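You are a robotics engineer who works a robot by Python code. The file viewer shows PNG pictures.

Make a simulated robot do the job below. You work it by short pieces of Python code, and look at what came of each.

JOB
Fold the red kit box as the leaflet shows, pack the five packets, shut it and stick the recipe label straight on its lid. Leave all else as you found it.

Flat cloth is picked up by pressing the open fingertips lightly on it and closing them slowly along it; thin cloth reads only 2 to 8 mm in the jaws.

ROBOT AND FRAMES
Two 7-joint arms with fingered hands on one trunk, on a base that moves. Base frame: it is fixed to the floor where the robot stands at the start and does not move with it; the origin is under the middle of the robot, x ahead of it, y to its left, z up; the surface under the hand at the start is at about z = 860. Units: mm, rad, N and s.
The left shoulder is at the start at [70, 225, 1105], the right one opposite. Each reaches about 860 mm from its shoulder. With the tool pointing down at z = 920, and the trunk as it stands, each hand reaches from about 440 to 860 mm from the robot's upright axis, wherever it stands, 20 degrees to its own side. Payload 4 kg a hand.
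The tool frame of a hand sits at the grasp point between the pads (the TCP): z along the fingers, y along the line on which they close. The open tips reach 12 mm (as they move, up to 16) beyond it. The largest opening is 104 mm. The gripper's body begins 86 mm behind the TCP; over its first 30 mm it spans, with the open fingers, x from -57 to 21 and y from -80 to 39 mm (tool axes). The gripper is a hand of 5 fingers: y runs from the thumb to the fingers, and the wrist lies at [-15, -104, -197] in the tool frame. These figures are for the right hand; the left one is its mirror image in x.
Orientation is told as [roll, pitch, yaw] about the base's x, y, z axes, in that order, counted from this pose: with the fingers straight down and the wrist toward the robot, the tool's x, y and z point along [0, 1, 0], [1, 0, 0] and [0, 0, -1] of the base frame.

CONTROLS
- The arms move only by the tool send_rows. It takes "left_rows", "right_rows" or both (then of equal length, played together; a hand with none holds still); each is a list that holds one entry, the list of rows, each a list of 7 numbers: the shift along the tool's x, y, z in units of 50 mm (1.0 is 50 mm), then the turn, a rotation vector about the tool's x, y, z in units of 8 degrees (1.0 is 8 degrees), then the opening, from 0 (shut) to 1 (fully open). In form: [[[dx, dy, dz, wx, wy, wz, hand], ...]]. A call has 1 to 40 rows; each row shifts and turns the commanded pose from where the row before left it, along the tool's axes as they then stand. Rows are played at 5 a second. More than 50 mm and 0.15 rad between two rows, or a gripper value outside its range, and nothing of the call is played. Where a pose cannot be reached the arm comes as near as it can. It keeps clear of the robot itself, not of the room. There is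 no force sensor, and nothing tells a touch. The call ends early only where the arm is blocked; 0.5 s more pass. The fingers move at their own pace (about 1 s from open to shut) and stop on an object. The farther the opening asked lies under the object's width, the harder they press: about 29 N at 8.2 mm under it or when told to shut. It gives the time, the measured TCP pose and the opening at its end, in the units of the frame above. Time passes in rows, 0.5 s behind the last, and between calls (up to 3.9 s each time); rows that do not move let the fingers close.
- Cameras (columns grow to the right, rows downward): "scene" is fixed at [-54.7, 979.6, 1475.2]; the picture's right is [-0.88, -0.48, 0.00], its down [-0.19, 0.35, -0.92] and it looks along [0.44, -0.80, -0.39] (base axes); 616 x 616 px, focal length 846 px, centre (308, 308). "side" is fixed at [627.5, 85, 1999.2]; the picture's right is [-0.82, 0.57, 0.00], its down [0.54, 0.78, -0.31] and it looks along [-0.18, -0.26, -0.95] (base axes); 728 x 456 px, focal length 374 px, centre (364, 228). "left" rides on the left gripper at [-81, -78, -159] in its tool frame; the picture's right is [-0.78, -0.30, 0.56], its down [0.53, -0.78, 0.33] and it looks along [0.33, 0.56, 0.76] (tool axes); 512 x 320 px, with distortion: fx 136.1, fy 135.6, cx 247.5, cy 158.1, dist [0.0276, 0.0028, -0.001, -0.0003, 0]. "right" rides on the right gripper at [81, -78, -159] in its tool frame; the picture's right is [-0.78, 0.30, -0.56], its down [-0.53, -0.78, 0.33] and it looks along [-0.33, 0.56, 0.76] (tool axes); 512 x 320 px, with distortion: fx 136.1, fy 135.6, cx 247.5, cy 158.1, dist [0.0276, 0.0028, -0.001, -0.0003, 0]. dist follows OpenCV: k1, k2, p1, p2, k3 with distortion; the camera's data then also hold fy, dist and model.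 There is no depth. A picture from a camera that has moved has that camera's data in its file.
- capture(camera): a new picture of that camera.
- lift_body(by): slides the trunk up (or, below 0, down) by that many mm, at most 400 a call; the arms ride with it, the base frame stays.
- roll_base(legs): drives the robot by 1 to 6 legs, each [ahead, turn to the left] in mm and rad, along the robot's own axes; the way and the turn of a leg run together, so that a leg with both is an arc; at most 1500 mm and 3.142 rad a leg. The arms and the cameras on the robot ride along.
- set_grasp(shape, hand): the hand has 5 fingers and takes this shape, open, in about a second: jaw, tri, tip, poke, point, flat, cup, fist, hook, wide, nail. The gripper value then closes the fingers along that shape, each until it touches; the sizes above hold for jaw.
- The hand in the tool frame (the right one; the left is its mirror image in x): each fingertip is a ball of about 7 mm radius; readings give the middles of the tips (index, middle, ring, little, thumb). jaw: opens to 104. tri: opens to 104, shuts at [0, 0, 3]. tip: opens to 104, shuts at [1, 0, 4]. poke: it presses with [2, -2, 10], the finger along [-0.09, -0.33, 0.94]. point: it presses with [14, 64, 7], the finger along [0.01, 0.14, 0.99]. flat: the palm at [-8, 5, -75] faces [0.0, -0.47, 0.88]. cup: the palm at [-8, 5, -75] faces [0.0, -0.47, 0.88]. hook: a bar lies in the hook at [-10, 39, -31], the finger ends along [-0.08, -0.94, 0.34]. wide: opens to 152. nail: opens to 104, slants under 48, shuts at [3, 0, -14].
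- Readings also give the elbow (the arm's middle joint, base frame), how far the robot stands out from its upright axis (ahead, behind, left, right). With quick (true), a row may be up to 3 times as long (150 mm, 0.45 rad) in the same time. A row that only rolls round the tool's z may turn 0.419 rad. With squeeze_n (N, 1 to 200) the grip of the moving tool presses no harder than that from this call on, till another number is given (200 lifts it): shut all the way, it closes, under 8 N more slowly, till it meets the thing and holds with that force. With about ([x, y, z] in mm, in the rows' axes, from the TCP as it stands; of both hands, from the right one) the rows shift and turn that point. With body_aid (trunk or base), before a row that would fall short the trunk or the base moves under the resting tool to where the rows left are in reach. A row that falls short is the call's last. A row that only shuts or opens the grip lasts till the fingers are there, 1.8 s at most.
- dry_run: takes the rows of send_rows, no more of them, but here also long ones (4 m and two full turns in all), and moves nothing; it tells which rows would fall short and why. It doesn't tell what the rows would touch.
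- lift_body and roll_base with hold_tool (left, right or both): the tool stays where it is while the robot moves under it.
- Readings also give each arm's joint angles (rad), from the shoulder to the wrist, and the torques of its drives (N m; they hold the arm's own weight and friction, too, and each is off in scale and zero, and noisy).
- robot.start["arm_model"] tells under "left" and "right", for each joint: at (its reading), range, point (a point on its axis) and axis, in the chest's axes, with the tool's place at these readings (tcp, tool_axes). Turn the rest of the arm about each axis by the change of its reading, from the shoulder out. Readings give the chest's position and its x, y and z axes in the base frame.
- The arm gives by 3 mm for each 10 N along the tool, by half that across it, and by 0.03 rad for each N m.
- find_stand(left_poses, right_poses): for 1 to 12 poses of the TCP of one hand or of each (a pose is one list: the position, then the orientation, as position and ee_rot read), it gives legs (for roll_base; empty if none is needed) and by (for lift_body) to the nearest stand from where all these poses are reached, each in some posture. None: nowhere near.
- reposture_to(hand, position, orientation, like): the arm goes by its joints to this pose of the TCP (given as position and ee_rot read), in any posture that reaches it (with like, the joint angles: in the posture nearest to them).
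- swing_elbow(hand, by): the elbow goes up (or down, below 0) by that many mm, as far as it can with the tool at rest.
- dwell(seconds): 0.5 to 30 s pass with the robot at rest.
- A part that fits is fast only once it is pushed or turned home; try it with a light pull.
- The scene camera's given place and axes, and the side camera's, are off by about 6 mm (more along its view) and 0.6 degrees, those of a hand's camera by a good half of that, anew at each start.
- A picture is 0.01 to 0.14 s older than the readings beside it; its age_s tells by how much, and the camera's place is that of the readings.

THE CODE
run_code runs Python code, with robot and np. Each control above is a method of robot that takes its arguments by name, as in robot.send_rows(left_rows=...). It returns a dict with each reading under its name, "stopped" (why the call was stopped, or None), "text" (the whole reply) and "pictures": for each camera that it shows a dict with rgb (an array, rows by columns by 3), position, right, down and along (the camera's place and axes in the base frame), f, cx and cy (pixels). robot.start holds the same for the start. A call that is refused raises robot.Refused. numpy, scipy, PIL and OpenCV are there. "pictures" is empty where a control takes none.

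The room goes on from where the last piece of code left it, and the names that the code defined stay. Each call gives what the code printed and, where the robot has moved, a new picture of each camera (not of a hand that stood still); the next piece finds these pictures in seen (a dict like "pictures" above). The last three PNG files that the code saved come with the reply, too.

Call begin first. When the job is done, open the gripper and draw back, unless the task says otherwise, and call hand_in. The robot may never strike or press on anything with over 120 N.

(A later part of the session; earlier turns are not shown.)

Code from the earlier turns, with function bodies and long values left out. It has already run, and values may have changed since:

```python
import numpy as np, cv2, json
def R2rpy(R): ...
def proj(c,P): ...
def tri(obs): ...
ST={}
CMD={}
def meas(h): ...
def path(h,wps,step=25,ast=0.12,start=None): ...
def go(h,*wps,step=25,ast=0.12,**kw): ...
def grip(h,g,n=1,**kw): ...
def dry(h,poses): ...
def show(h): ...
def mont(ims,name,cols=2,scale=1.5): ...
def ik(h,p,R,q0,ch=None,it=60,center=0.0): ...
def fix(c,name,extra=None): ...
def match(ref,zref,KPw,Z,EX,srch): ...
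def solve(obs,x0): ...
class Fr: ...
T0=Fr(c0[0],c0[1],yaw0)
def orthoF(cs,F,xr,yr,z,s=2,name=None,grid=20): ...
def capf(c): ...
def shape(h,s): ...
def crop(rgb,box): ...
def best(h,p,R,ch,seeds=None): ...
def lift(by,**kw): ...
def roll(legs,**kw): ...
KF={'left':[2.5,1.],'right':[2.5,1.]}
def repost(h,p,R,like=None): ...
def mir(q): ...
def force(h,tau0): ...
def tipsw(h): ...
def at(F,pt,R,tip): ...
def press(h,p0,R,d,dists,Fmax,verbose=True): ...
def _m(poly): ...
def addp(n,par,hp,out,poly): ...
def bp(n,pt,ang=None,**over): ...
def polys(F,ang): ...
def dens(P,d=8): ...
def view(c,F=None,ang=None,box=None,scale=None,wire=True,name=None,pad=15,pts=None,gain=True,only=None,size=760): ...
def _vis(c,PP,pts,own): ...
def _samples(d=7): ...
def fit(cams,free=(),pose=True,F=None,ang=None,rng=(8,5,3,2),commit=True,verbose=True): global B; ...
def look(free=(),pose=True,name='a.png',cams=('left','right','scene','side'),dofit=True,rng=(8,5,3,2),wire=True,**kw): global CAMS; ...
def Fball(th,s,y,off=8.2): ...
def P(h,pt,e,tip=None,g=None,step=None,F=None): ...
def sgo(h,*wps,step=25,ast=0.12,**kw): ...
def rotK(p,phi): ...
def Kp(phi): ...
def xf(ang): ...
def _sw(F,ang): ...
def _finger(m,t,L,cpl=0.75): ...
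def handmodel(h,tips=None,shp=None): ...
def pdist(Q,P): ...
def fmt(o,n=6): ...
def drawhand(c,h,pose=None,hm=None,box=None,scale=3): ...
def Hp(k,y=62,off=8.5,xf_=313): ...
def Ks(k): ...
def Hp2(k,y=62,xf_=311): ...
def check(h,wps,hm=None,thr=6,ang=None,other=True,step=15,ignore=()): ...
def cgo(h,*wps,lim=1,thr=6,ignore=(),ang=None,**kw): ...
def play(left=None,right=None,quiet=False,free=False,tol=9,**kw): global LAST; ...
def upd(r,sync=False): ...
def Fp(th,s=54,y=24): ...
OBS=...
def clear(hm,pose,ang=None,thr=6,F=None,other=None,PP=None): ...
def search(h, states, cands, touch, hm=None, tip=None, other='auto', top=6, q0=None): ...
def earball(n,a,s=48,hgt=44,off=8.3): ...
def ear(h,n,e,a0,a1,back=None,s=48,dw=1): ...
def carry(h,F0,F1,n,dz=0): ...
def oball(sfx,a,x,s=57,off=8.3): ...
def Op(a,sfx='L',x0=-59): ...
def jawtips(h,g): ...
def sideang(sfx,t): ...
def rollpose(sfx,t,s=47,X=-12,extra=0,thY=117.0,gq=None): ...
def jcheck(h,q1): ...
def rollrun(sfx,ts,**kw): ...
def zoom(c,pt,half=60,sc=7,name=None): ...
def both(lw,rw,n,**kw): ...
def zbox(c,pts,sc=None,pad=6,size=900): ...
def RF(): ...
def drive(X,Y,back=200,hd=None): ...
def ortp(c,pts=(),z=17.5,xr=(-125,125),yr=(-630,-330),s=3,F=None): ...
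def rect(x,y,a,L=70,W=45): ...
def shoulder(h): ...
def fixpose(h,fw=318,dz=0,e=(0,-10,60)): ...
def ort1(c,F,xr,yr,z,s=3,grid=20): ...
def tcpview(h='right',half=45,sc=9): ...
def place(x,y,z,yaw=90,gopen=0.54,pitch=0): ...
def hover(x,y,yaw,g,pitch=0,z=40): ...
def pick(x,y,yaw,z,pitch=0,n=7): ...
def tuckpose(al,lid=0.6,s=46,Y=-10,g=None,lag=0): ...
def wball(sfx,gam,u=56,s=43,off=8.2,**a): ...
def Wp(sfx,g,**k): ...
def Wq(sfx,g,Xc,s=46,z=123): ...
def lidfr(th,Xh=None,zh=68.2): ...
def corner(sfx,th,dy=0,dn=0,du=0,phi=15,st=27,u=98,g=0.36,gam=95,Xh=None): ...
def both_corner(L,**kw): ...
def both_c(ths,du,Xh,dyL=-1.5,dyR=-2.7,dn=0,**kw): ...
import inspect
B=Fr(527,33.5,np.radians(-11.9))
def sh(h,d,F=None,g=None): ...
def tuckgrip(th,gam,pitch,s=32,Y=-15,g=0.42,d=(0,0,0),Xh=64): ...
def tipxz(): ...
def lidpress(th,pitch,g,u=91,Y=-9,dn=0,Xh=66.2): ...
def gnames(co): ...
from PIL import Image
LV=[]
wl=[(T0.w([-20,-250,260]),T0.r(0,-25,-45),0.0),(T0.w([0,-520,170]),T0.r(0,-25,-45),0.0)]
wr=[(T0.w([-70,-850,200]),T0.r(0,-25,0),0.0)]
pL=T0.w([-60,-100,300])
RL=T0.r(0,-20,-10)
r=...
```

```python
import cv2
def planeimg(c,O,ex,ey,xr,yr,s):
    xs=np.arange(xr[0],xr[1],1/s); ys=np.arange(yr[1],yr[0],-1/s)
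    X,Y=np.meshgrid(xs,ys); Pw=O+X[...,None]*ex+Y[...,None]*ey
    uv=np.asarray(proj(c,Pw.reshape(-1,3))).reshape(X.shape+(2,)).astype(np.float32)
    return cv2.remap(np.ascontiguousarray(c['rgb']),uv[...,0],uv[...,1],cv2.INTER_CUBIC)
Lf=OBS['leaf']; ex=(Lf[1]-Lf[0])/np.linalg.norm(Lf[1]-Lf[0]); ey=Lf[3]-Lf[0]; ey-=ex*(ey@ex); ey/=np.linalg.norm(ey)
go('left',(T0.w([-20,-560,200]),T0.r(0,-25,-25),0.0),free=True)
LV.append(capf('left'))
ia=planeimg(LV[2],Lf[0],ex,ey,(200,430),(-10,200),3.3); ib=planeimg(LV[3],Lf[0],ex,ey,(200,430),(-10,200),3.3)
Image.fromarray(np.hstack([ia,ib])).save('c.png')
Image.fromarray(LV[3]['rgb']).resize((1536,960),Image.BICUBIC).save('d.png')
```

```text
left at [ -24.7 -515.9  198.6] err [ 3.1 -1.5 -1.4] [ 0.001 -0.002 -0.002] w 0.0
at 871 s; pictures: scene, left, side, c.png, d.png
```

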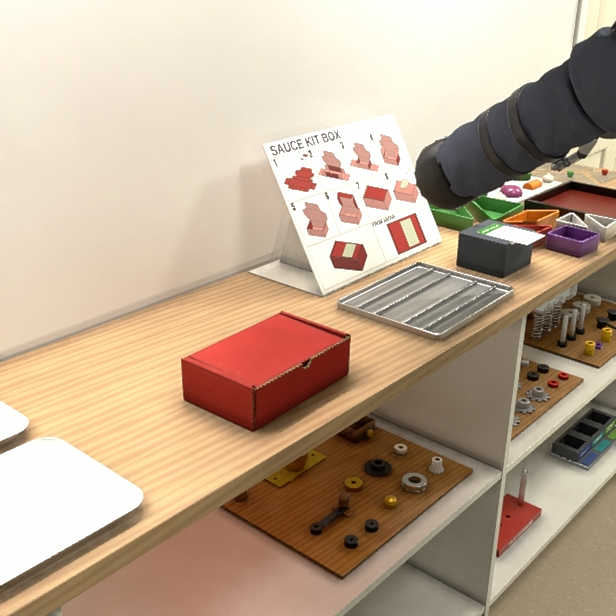

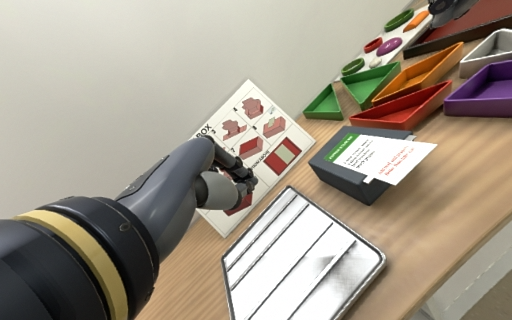

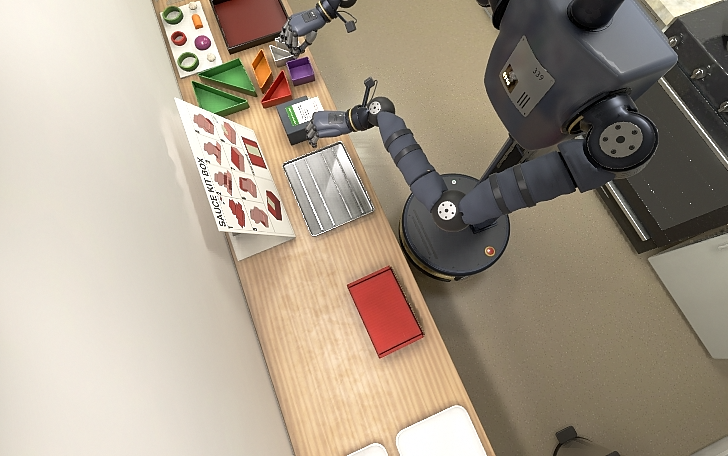

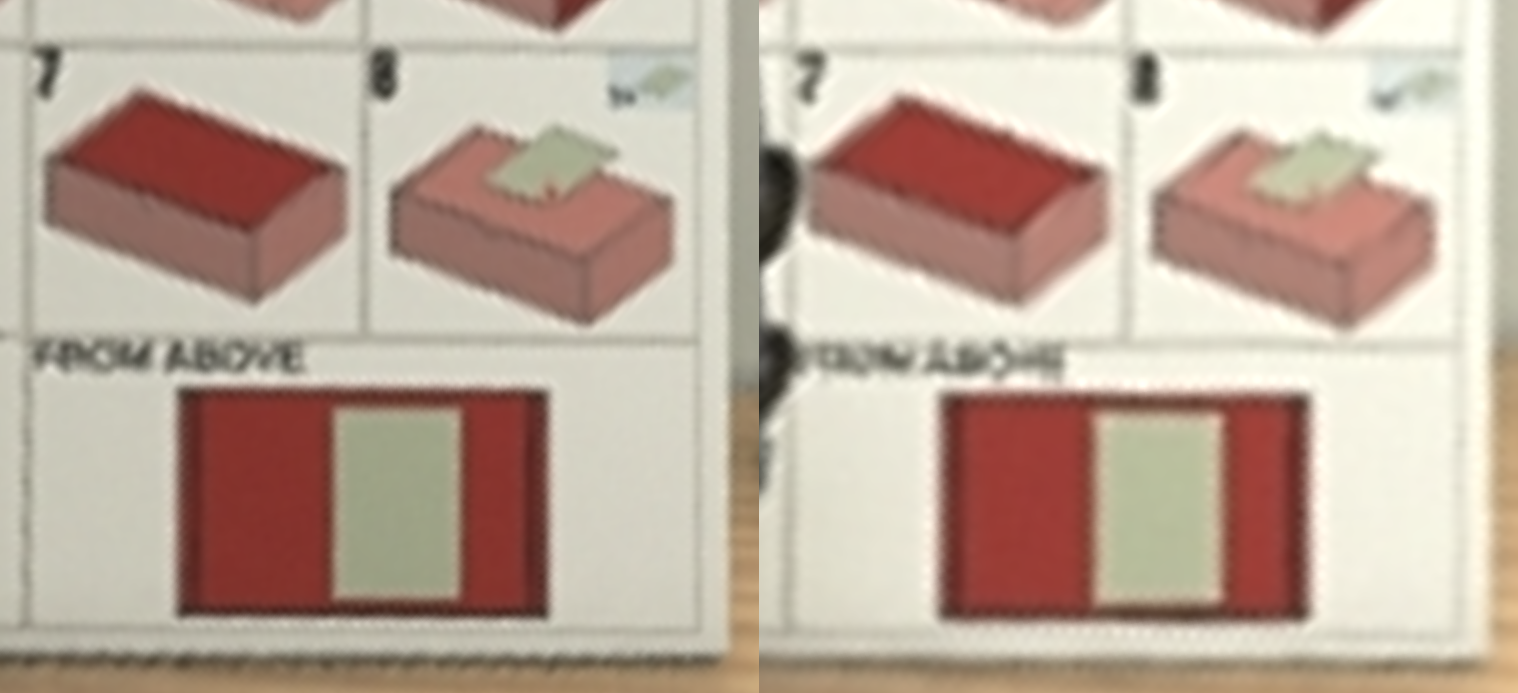

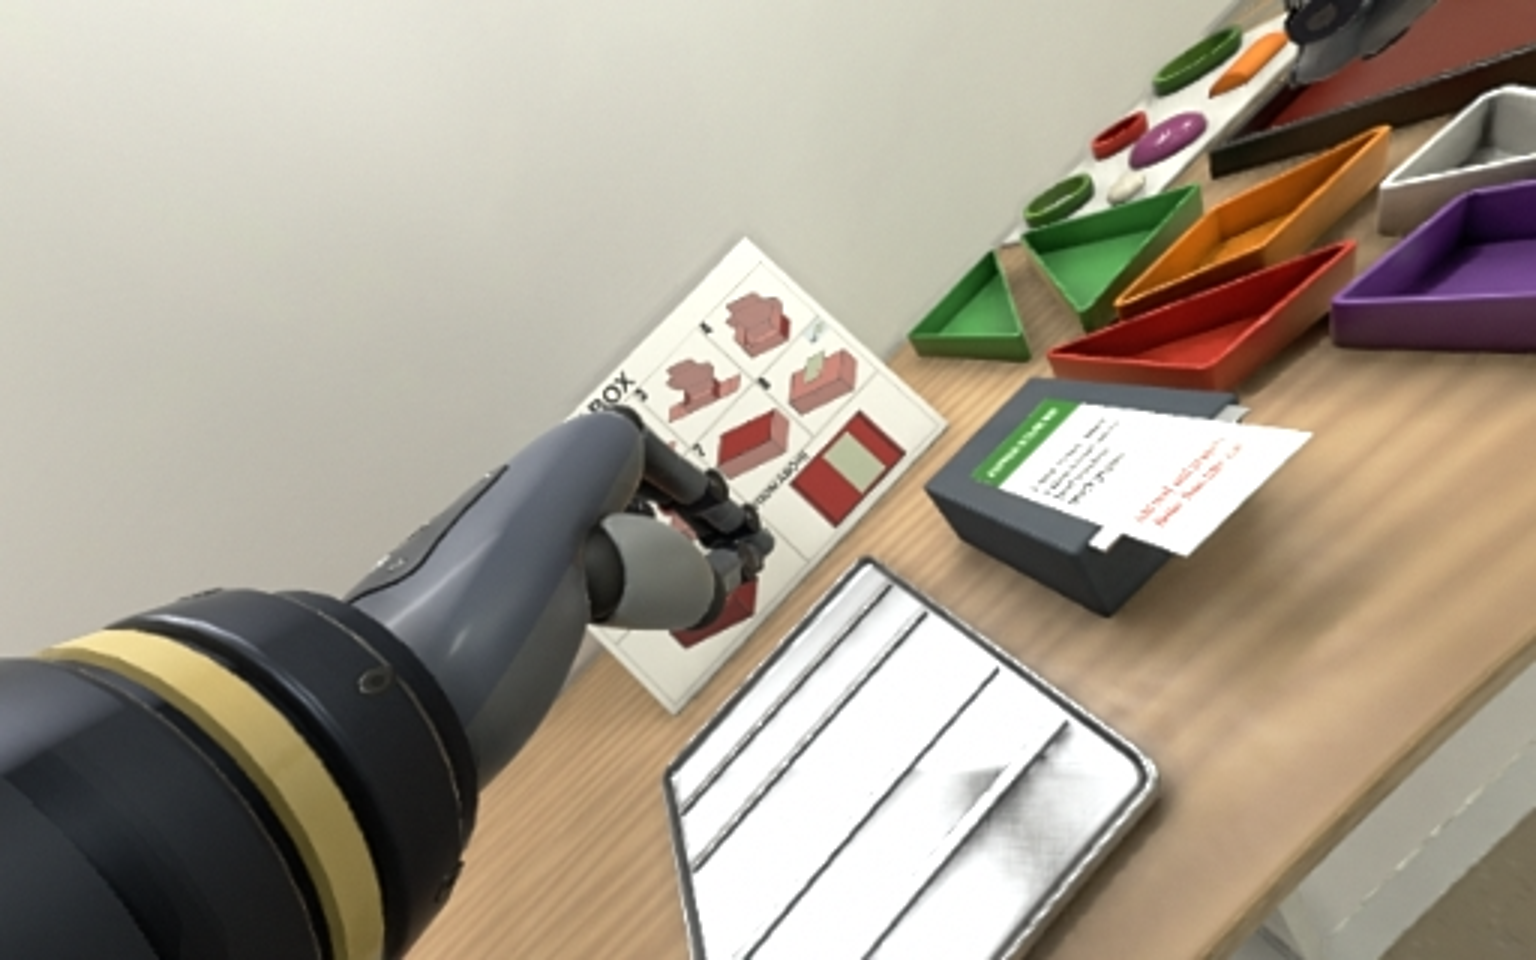

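```python
def px(p,s=3,o=(0,0)): return (p[0]/s-0.5+o[0],p[1]/s-0.5+o[1])
obsL={'FL':[(LV[1],px((445,445))),(LV[3],px((970,477))),(LV[0],px((590,428),5,(0,80))),(LV[2],px((1220,408)))],
'FR':[(LV[1],px((556,505))),(LV[3],px((1045,399))),(LV[0],px((833,548),5,(0,80)))],
'NR':[(LV[1],px((450,651))),(LV[3],px((1313,433))),(LV[0],px((502,968),5,(0,80)))],
'NL':[(LV[1],px((262,578))),(LV[3],px((1186,557)))],
'barL':[(LV[1],px((287,528))),(LV[3],px((1105,551))),(LV[0],px((58,678),5,(0,80)))],
'barR':[(LV[1],px((499,620))),(LV[3],px((1250,410))),(LV[0],px((668,848),5,(0,80)))],
'dNL':[(LV[1],px((282,512))),(LV[3],px((1085,552))),(LV[0],px((63,620),5,(0,80)))],
'dFL':[(LV[1],px((441,414))),(LV[3],px((925,488))),(LV[0],px((583,360),5,(0,80))),(LV[2],px((1105,435)))],
'dFR':[(LV[1],px((590,499))),(LV[3],px((1030,378))),(LV[0],px((918,533),5,(0,80)))]}
LP={}
for k,o in obsL.items():
    t=tri(o); p_=np.asarray(t[0] if isinstance(t,tuple) else t); LP[k]=p_
    print(k,np.round(T0.b(p_),1),[np.round(np.asarray(proj(c_,p_))-np.array(uv),1).tolist() for c_,uv in o])
for a,b in (('FL','FR'),('NL','NR'),('FL','NL'),('FR','NR')):
    d=T0.b(LP[a])-T0.b(LP[b]); print(a,b,round(np.linalg.norm(d),1),round(np.degrees(np.arctan2(d[1],d[0])),1))
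```

```text
FL [  23.4 -700.8   77.4] [[0.4, 0.3], [-0.6, -0.3], [-0.9, 0.1], [0.6, 0.1]]
FR [  20.9 -776.9   77.5] [[-0.2, 0.5], [-0.2, -0.2], [0.1, -0.3]]
NR [ -93.2 -773.2   76.8] [[-0.2, 0.6], [-0.7, -0.3], [-0.2, -0.3]]
NL [ -90.3 -696.7   76.7] [[-1.1, 0.8], [-1.1, -0.7]]
barL [ -65.5 -686.3   74.5] [[-0.1, 0.9], [-0.7, -0.5], [-1.2, -0.4]]
barR [ -69.4 -785.4   74.6] [[0.1, 0.6], [-0.9, -0.3], [-0.9, 0.1]]
dNL [ -60.3 -680.3   77.9] [[0.2, 0.2], [-1.2, -0.7], [-3.0, 1.5]]
dFL [  50.6 -681.7   73.7] [[-0.3, 0.2], [-0.7, -0.2], [0.1, 0.3], [0.7, 0.0]]
dFR [  45.4 -797.2   75.3] [[0.4, 0.7], [0.0, -0.1], [-0.5, -0.9]]
FL FR 76.2 88.1
NL NR 76.6 87.8
FL NL 113.8 -2.1
FR NR 114.1 -1.9
at 871 s; pictures: none, as the robot has not moved
```

```python
cL=np.mean([LP[k] for k in ('FL','FR','NL','NR')],0)
LF=Fr(cL[0],cL[1],T0.yaw+np.radians(-2.0)); zL=cL[2]-860
print(LF.o,zL,[ (k,np.round(LF.b(v),1).tolist()) for k,v in LP.items()])
def pickpose(X,z=None,pitch=-85,g=0.3,Y=0):
    R=LF.r(0,pitch,0); return (LF.w([X,Y,zL if z is None else z])-R@np.array([0,0,3.3]),R,g)
def placepose(tilt,dz=0,g=0,dX=0,dY=0,dyaw=0,Lg=103):
    R=B.r(0,-90+tilt,dyaw); far=B.w([1.2+57+dX,-20+dY,69.4+dz]); return (far-R@np.array([0,0,Lg+3.3]),R,g)
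poses=[pickpose(-46),pickpose(-150,z=110),placepose(20),placepose(20,dz=40)]
for p_ in poses: print(np.round(T0.b(p_[0])),np.round(T0.b(p_[0]+p_[1]@np.array([-15,-104,-197]))))
fs=lambda ps:[[float(v) for v in list(p_[0])+list(R2rpy(p_[1]))] for p_ in ps]
r=robot.find_stand(right_poses=fs(poses[:2])); print(r['text'][:400])
r=robot.find_stand(right_poses=fs(poses[2:])); print(r['text'][:400])
r=robot.find_stand(right_poses=fs(poses)); print(r['text'][:400])
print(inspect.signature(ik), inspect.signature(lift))
```

```text
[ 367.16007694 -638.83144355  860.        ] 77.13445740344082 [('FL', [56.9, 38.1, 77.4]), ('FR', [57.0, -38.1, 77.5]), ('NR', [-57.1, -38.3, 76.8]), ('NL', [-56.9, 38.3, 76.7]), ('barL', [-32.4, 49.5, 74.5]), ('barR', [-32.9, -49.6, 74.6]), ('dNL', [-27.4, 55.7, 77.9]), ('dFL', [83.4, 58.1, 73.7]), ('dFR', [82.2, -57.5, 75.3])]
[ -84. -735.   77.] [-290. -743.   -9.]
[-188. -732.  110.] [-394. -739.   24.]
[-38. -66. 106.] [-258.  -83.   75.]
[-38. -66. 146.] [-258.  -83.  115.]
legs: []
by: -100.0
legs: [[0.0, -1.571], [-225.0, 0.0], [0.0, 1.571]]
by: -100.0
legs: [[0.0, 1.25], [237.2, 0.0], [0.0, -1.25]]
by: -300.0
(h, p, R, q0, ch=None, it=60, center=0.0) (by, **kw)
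at 871 s; pictures: scene, side
```

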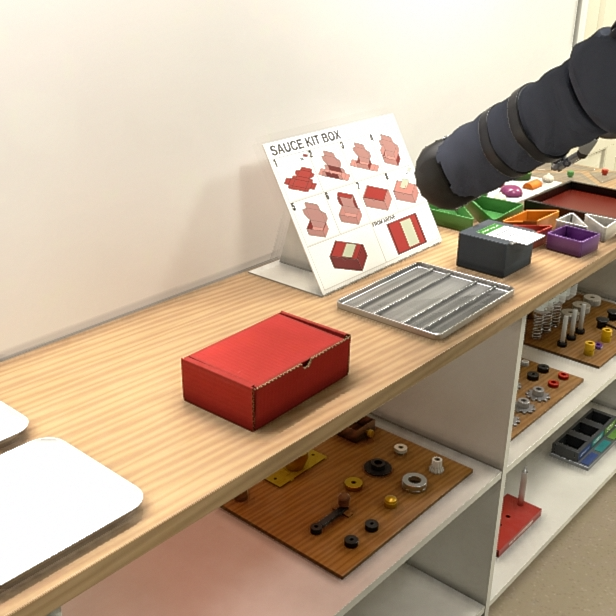

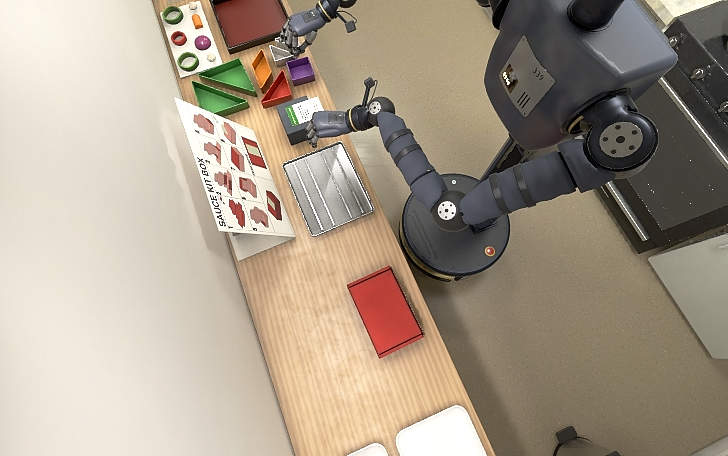

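```python
r=robot.lift_body(by=-190,hold_tool='both'); upd(r); print(r['stopped'])
for h in ('left','right'): KF[h][0]=3; show(h); print(np.round(meas(h)[0]-CMD[h][0],1))
print(T0.b(shoulder('right')))
shape('right','tri'); print(ST['right_fingertips'])
wr=[(T0.w([-150,-760,200]),T0.r(0,-50,0),0.3),(LF.w([-125,0,130]),LF.r(0,-75,0),0.3),pickpose(-100)]
print(dry('right',path('right',wr+[pickpose(-46)])))
check('right',wr+[pickpose(-46)],thr=25)
```

```text
None
left [415.1, -468.8, 1058.8] [0.0, -0.437, -0.613] q [1.246, -0.117, -1.265, 1.595, 0.248, -1.435, 1.105] elbow [334.5, -64.6, 1099.9]
[ 1.7 -0.9 -0.7]
right [312.9, -744.3, 1059.7] [-0.002, -0.433, -0.178] q [0.208, 2.053, -0.634, 1.93, -0.316, -0.023, 2.248] elbow [-136.3, -666.7, 1337.8]
[ 0.  -0.3 -0. ]
[-494.86176113 -552.35043915  336.2       ]
[[8.3, 55.9, 4.2], [-9.3, 55.7, 5.0], [-23.3, -8.3, -51.9], [-36.7, -9.4, -58.1], [-0.6, -53.4, 2.8]]
every row is in reach
right fingertips at the last pose, as now bent (base frame): [[328.0, -622.0, 994.0], [325.0, -639.0, 994.0], [259.0, -641.0, 934.0], [250.0, -652.0, 932.0], [314.0, -629.0, 877.0]]
right clearance: th3/table:16@18 th2/table:20@19
at 876 s; pictures: scene, right, side
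```

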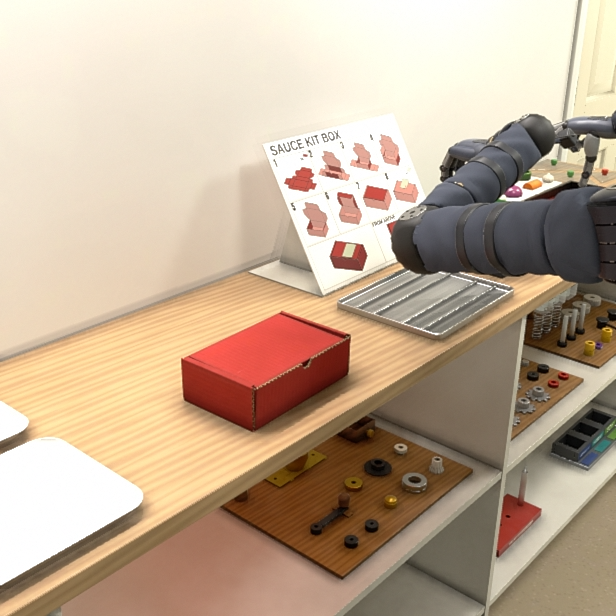

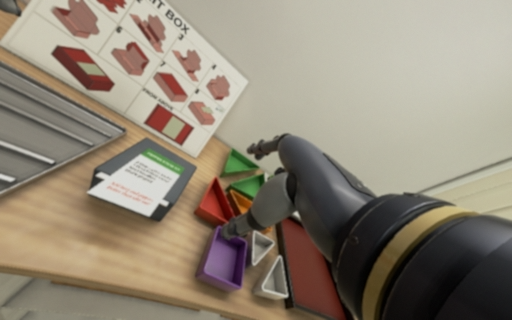

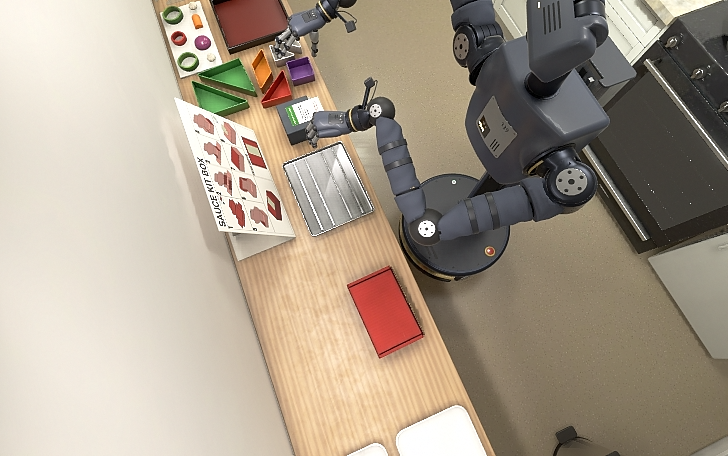

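```python
cgo('right',*wr,free=True); show('right')
print(np.round([LF.b(t) for t in tipsw('right')],1), T0.b(np.array(ST['right_elbow'])))
def lview(F,pt,name='a.png',half=(60,50,30,45),cams=('left','right','side','scene')):
    global CAMS
    CAMS={n:capf(n) for n in cams}
    mont([zoom(CAMS[n],F.w(np.array(pt,float)),hf,350/hf) for n,hf in zip(cams,half)],name,2,1)
lview(LF,[-50,0,77],name='e.png')
```

```text
right clearance: ok
right at [-150.  -686.1   77.6] err [-2.6  0.6  0.2] [ 0.003 -0.    -0.002] w 32.7
right [263.6, -616.4, 937.6] [0.032, -1.484, -0.243] q [0.862, 1.295, -2.084, 1.843, -1.559, -1.801, 2.625] elbow [-51.5, -700.1, 1118.8]
[[-100.8    8.4  100.3]
 [ -99.9   -8.2  100.3]
 [-161.6  -22.9   74.8]
 [-168.1  -34.8   74.8]
 [-105.2    0.    54.8]] [-436.50741863 -869.74541127  258.8       ]
at 881 s; pictures: scene, right, side, e.png
```

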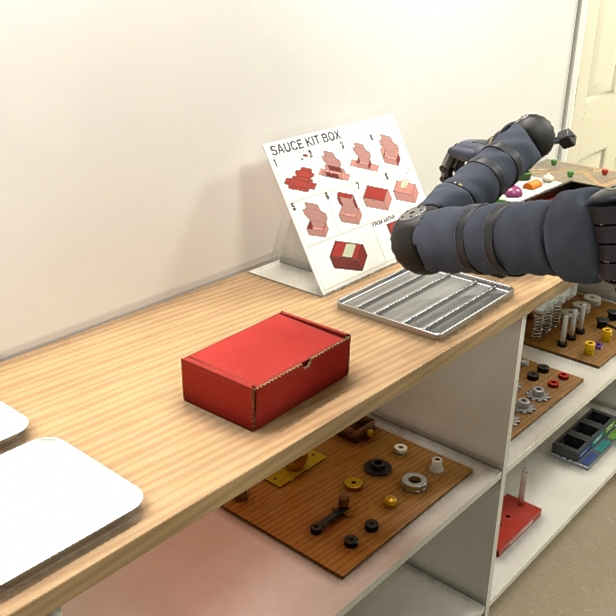

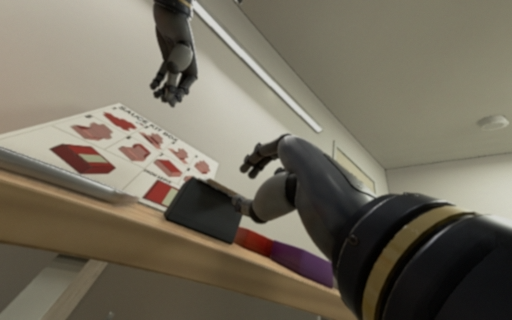

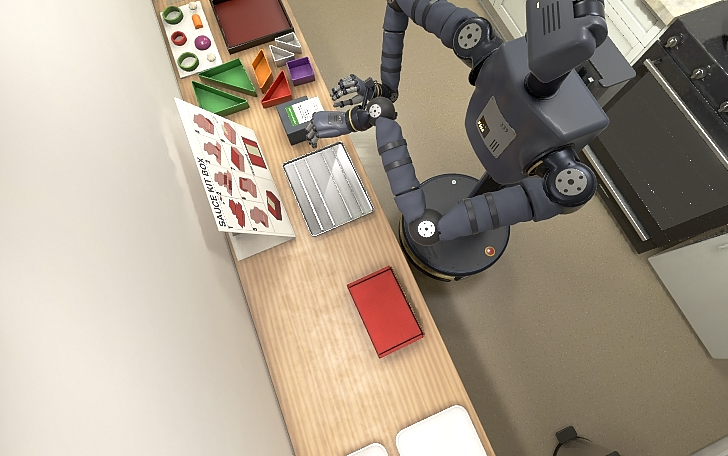

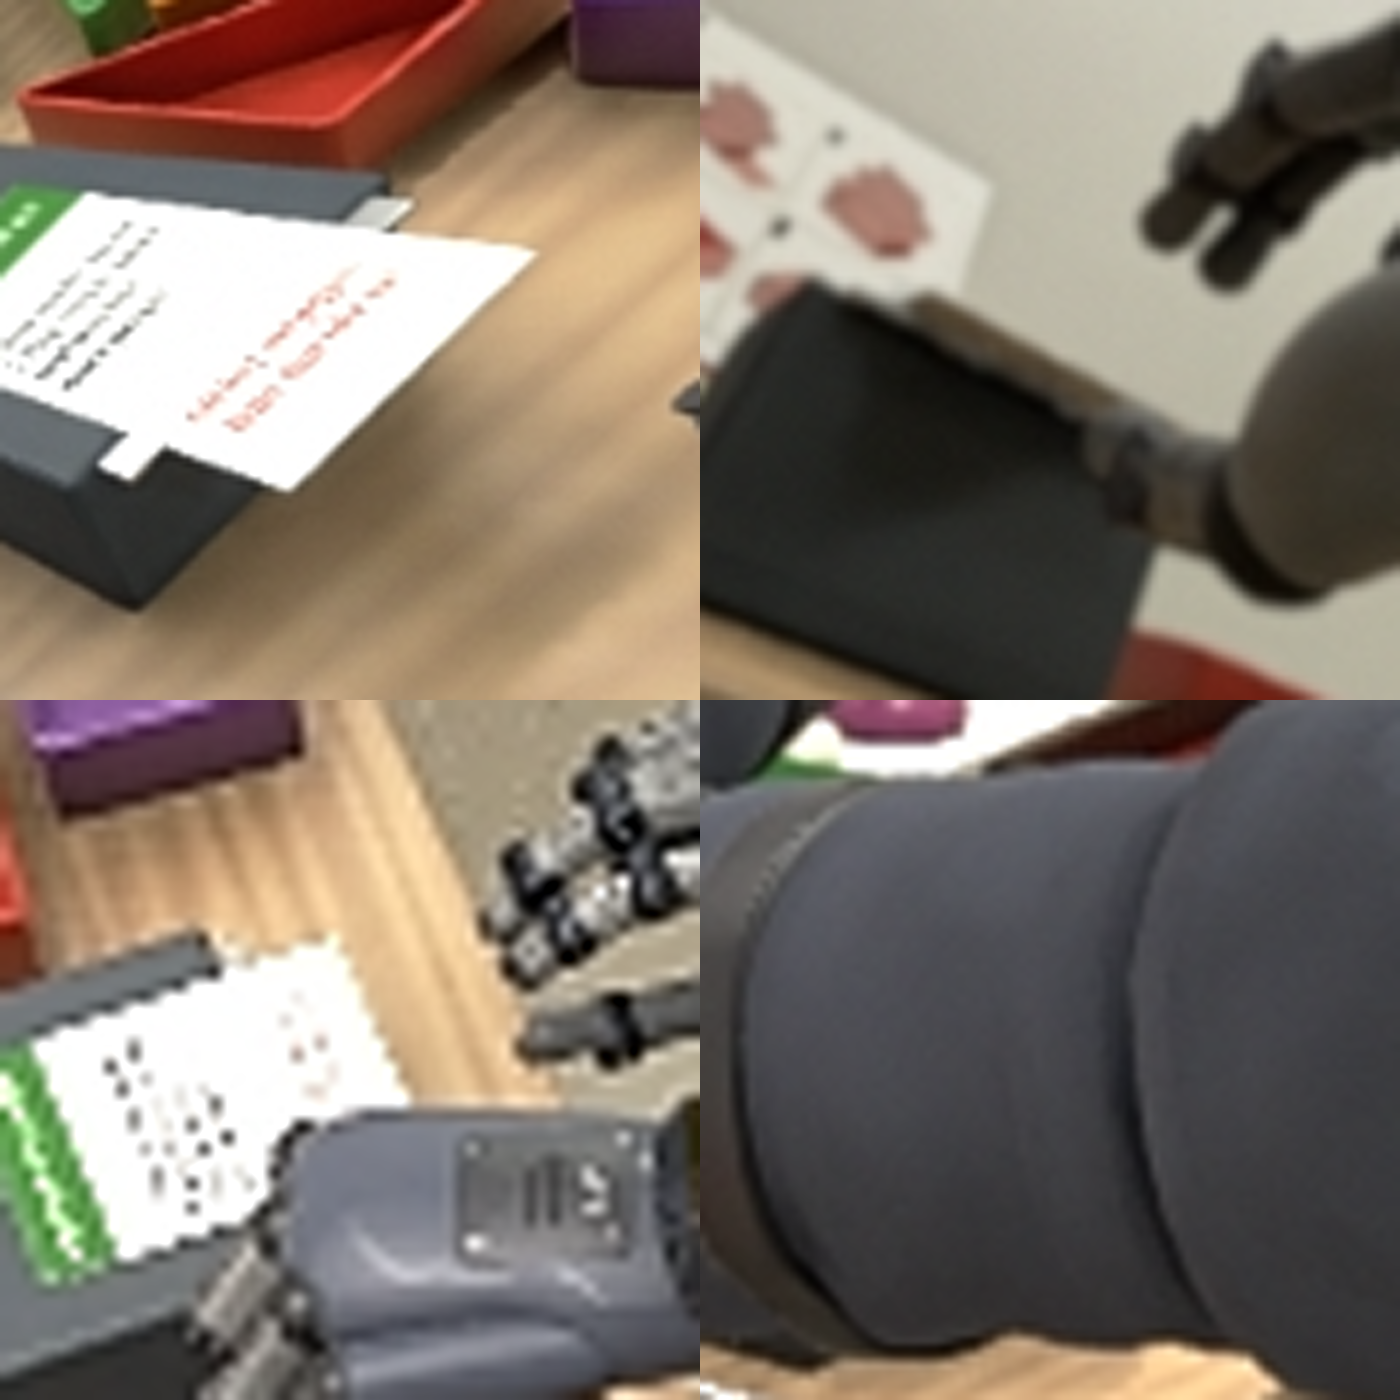

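```python
sgo('right',pickpose(-60,g=0.2),pickpose(-45.5,g=0.2),step=8); show('right')
print(np.round([LF.b(t) for t in tipsw('right')],1))
lview(LF,[-45,0,77],name='e.png',half=(50,35,25,45))
```

```text
right at [ -93.6 -688.1   74.6] err [-0.7  0.9 -2.8] [-0.004 -0.002 -0.001] w 20.3
right [318.9, -627.7, 934.6] [-0.047, -1.485, -0.163] q [0.906, 1.22, -2.012, 1.73, -1.484, -1.698, 2.663] elbow [-28.5, -693.3, 1108.9]
[[ -43.9    8.5   91.2]
 [ -43.4   -7.7   90.9]
 [-105.2  -23.5   72.5]
 [-111.5  -34.8   72.2]
 [ -48.2    0.8   57. ]]
at 884 s; pictures: scene, right, side, e.png
```

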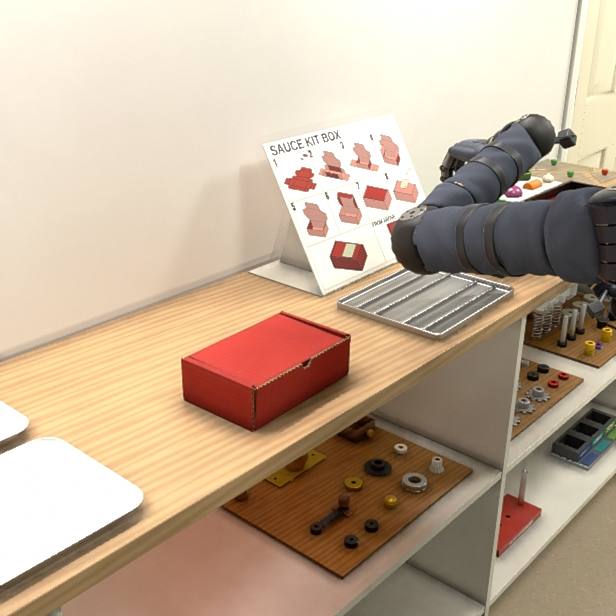

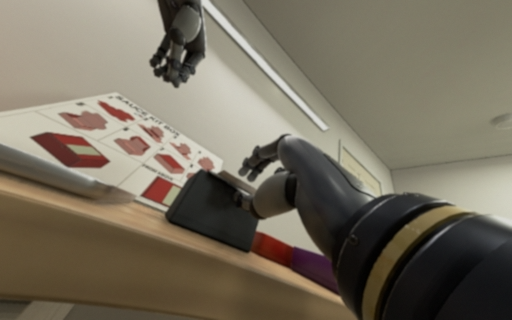

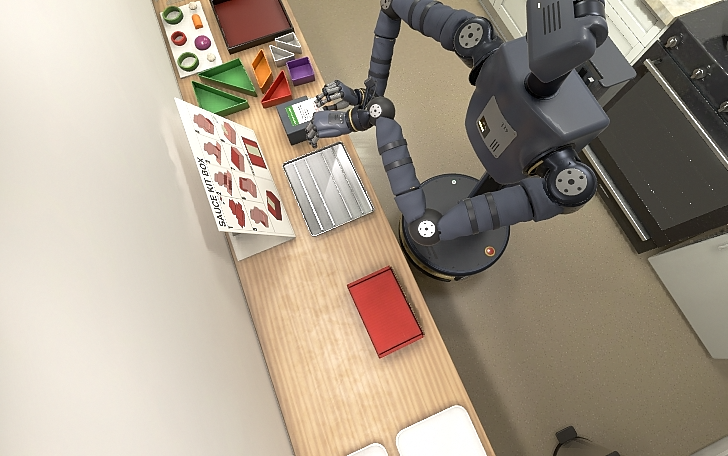

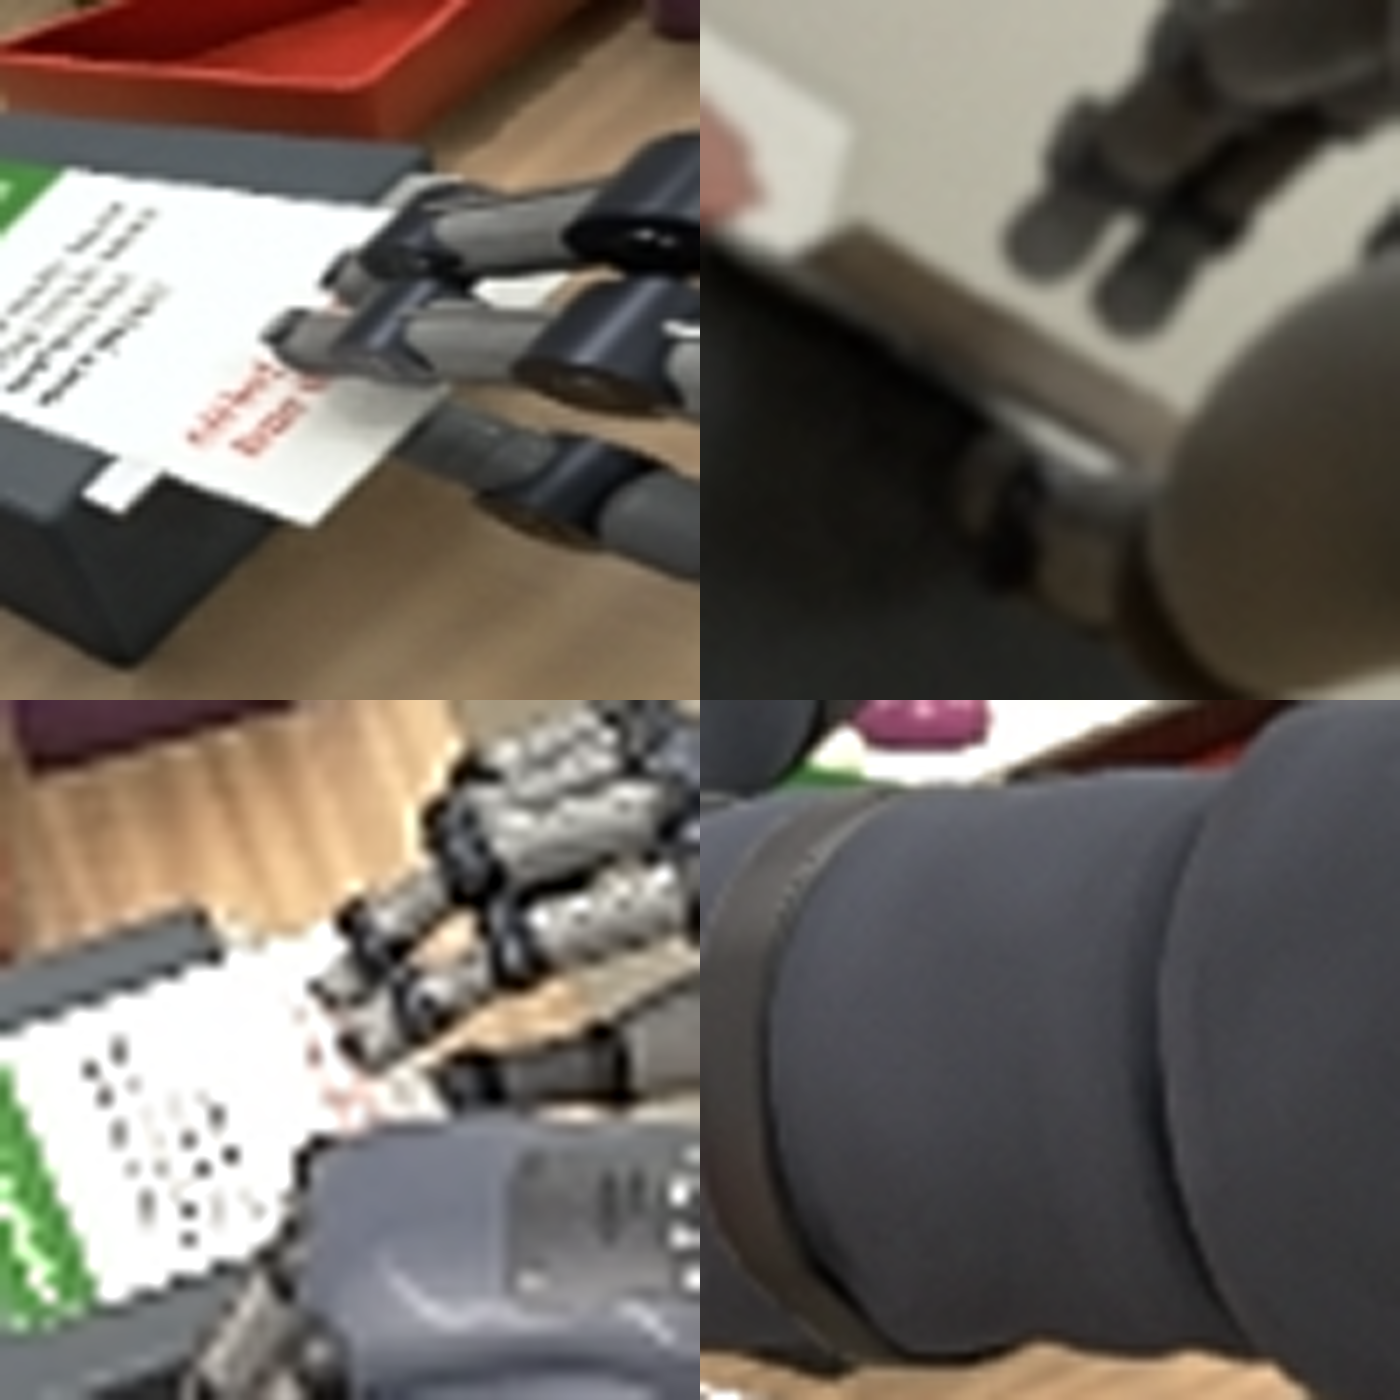

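```python
from PIL import ImageDraw
def ov(c,ctr,half,polysW=(),pts=(),size=700):
    u,v=np.asarray(proj(c,ctr)); u0,v0=int(round(u))-half,int(round(v))-half; s=size/(2*half)
    im=Image.fromarray(c['rgb']).crop((u0,v0,u0+2*half,v0+2*half)).resize((size,size),Image.BICUBIC); d=ImageDraw.Draw(im)
    f=lambda Pw:[((a-u0+0.5)*s,(b-v0+0.5)*s) for a,b in np.asarray(proj(c,np.asarray(Pw))).reshape(-1,2)]
    for pl in polysW:
        pl=np.asarray(pl); q=np.concatenate([np.linspace(pl[i],pl[(i+1)%len(pl)],10) for i in range(len(pl))]); d.line(f(q),fill=(0,255,255),width=1)
    for p_ in pts:
        (a,b),=f([p_]); d.ellipse((a-3,b-3,a+3,b+3),outline=(255,255,0))
    return im
def grid(ims,name,nc=2):
    w_,h_=ims[0].size; o=Image.new('RGB',(w_*nc,h_*((len(ims)+nc-1)//nc)))
    for i,im in enumerate(ims): o.paste(im,((i%nc)*w_,(i//nc)*h_))
    o.save(name)
lab=[LP[k] for k in ('FL','FR','NR','NL')]
tw=tipsw('right')
grid([ov(CAMS[n],LF.w([-45,0,77]),hf,[lab],[tw[0],tw[1],tw[4]]) for n,hf in (('left',50),('right',35))],'f.png')
print(CAMS['right']['position'], CMD['right'][0], meas('right')[0])
```

```text
[ 174.00036873 -516.4516958   872.83380248] [ 319.43395258 -628.71059379  937.42207135] [ 318.9 -627.7  934.6]
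at 884 s; pictures: f.png
```

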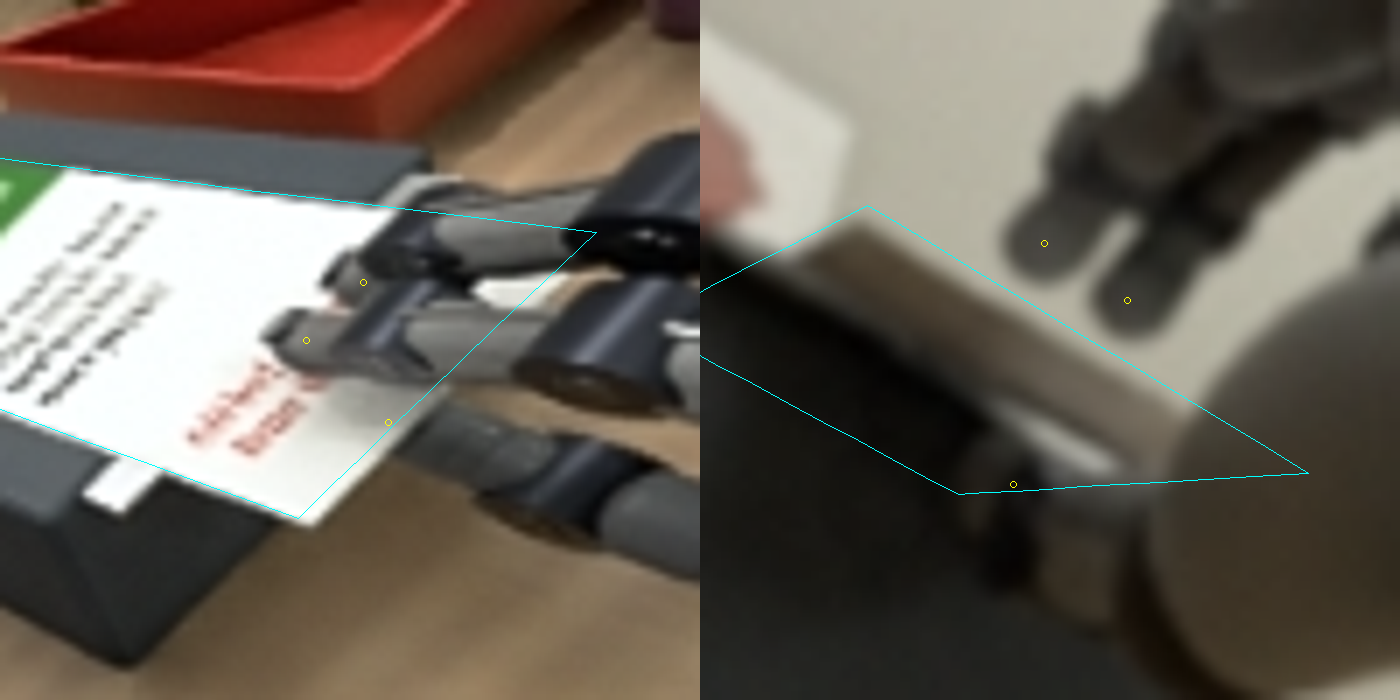

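```python
grip('right',0.0,6,squeeze_n=12)
print(ST['right_fingertips'],ST['right_gripper_width'])
CAMS={n:capf(n) for n in ('left','right','side')}
tw=tipsw('right')
grid([ov(CAMS[n],LF.w([-30,0,77]),hf,[lab],[tw[0],tw[1],tw[4]]) for n,hf in (('left',70),('right',35))],'f.png')
```

```text
right at [ -93.1 -688.4   75.1] err [-0.2  0.7 -2.3] [-0.006 -0.003 -0.001] w 0.0
[[7.9, 5.6, 3.3], [-9.7, 5.2, 5.6], [-24.0, -6.9, -62.9], [-35.8, -7.6, -68.1], [0.4, -4.5, 2.7]] 0.0
at 886 s; pictures: scene, right, side, f.png
```

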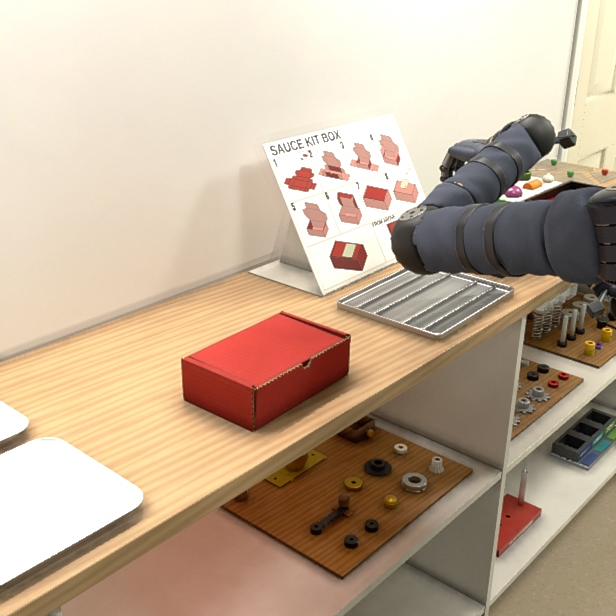

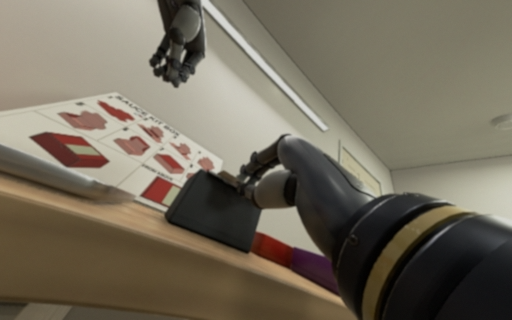

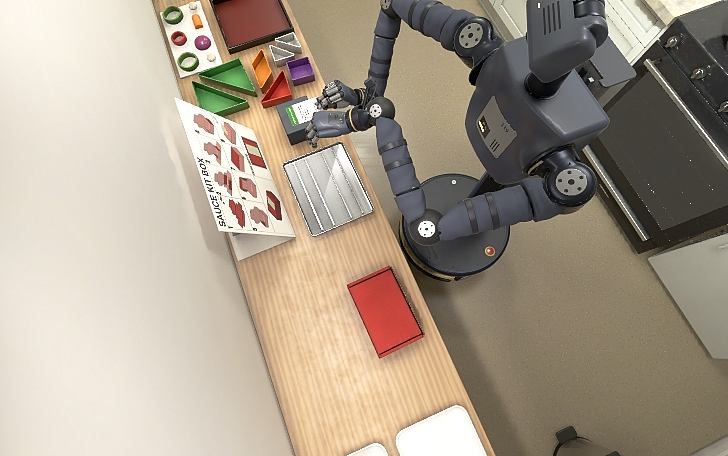

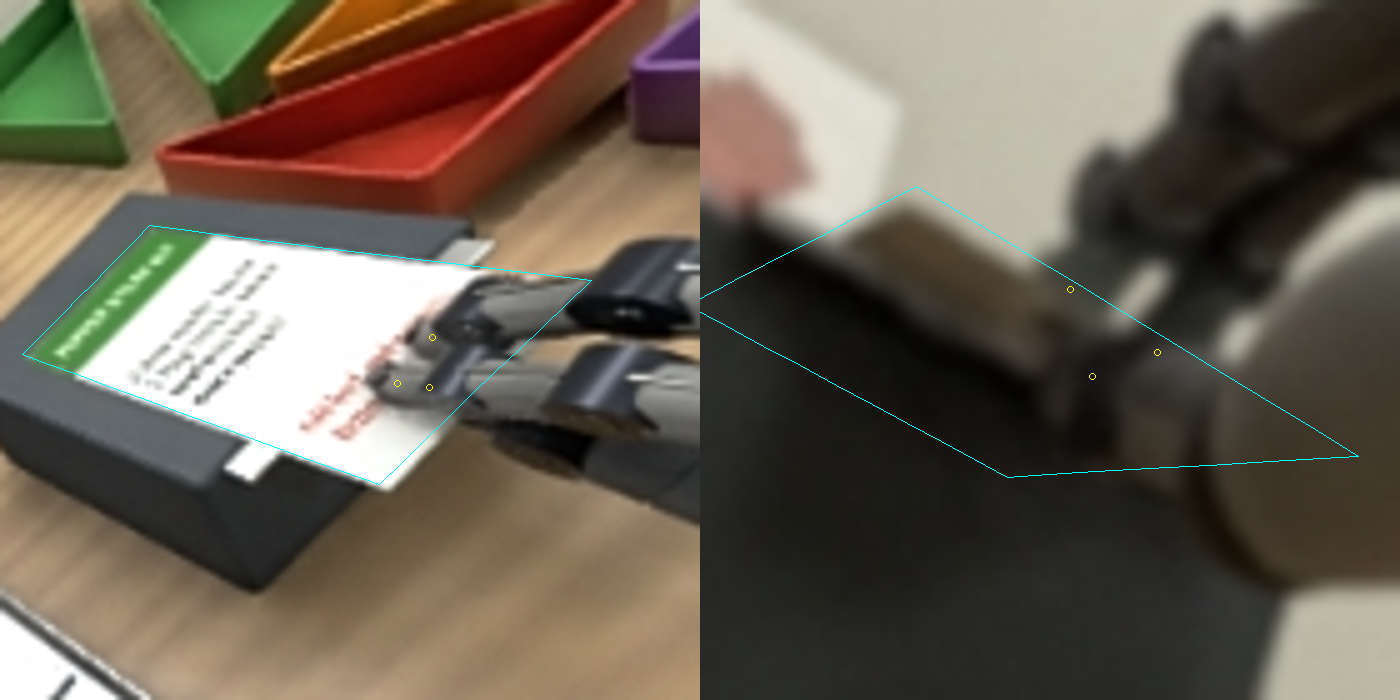

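```python
go('right',pickpose(-49,z=zL+1.5,g=0),pickpose(-57.5,z=zL+4,g=0),step=2.5,tol=15)
print(ST['right_fingertips'],ST['right_gripper_width'])
CAMS={n:capf(n) for n in ('left','right','side')}
tw=tipsw('right'); disp=[LP[k] for k in ('dNL','dFL','dFR')]
grid([ov(CAMS[n],LF.w([-30,0,77]),hf,[lab,disp],[tw[0],tw[1],tw[4]]) for n,hf in (('left',70),('right',35))],'f.png')
```

```text
right at [-106.  -690.1   78.2] err [-1.1 -1.6 -3.2] [-0.005 -0.005 -0.002] w 0.0
[[7.8, 5.8, 3.3], [-9.7, 5.2, 5.6], [-24.2, -5.3, -65.4], [-37.0, -6.0, -70.1], [0.4, -4.5, 2.7]] 0.0
at 887 s; pictures: scene, right, side, f.png
```

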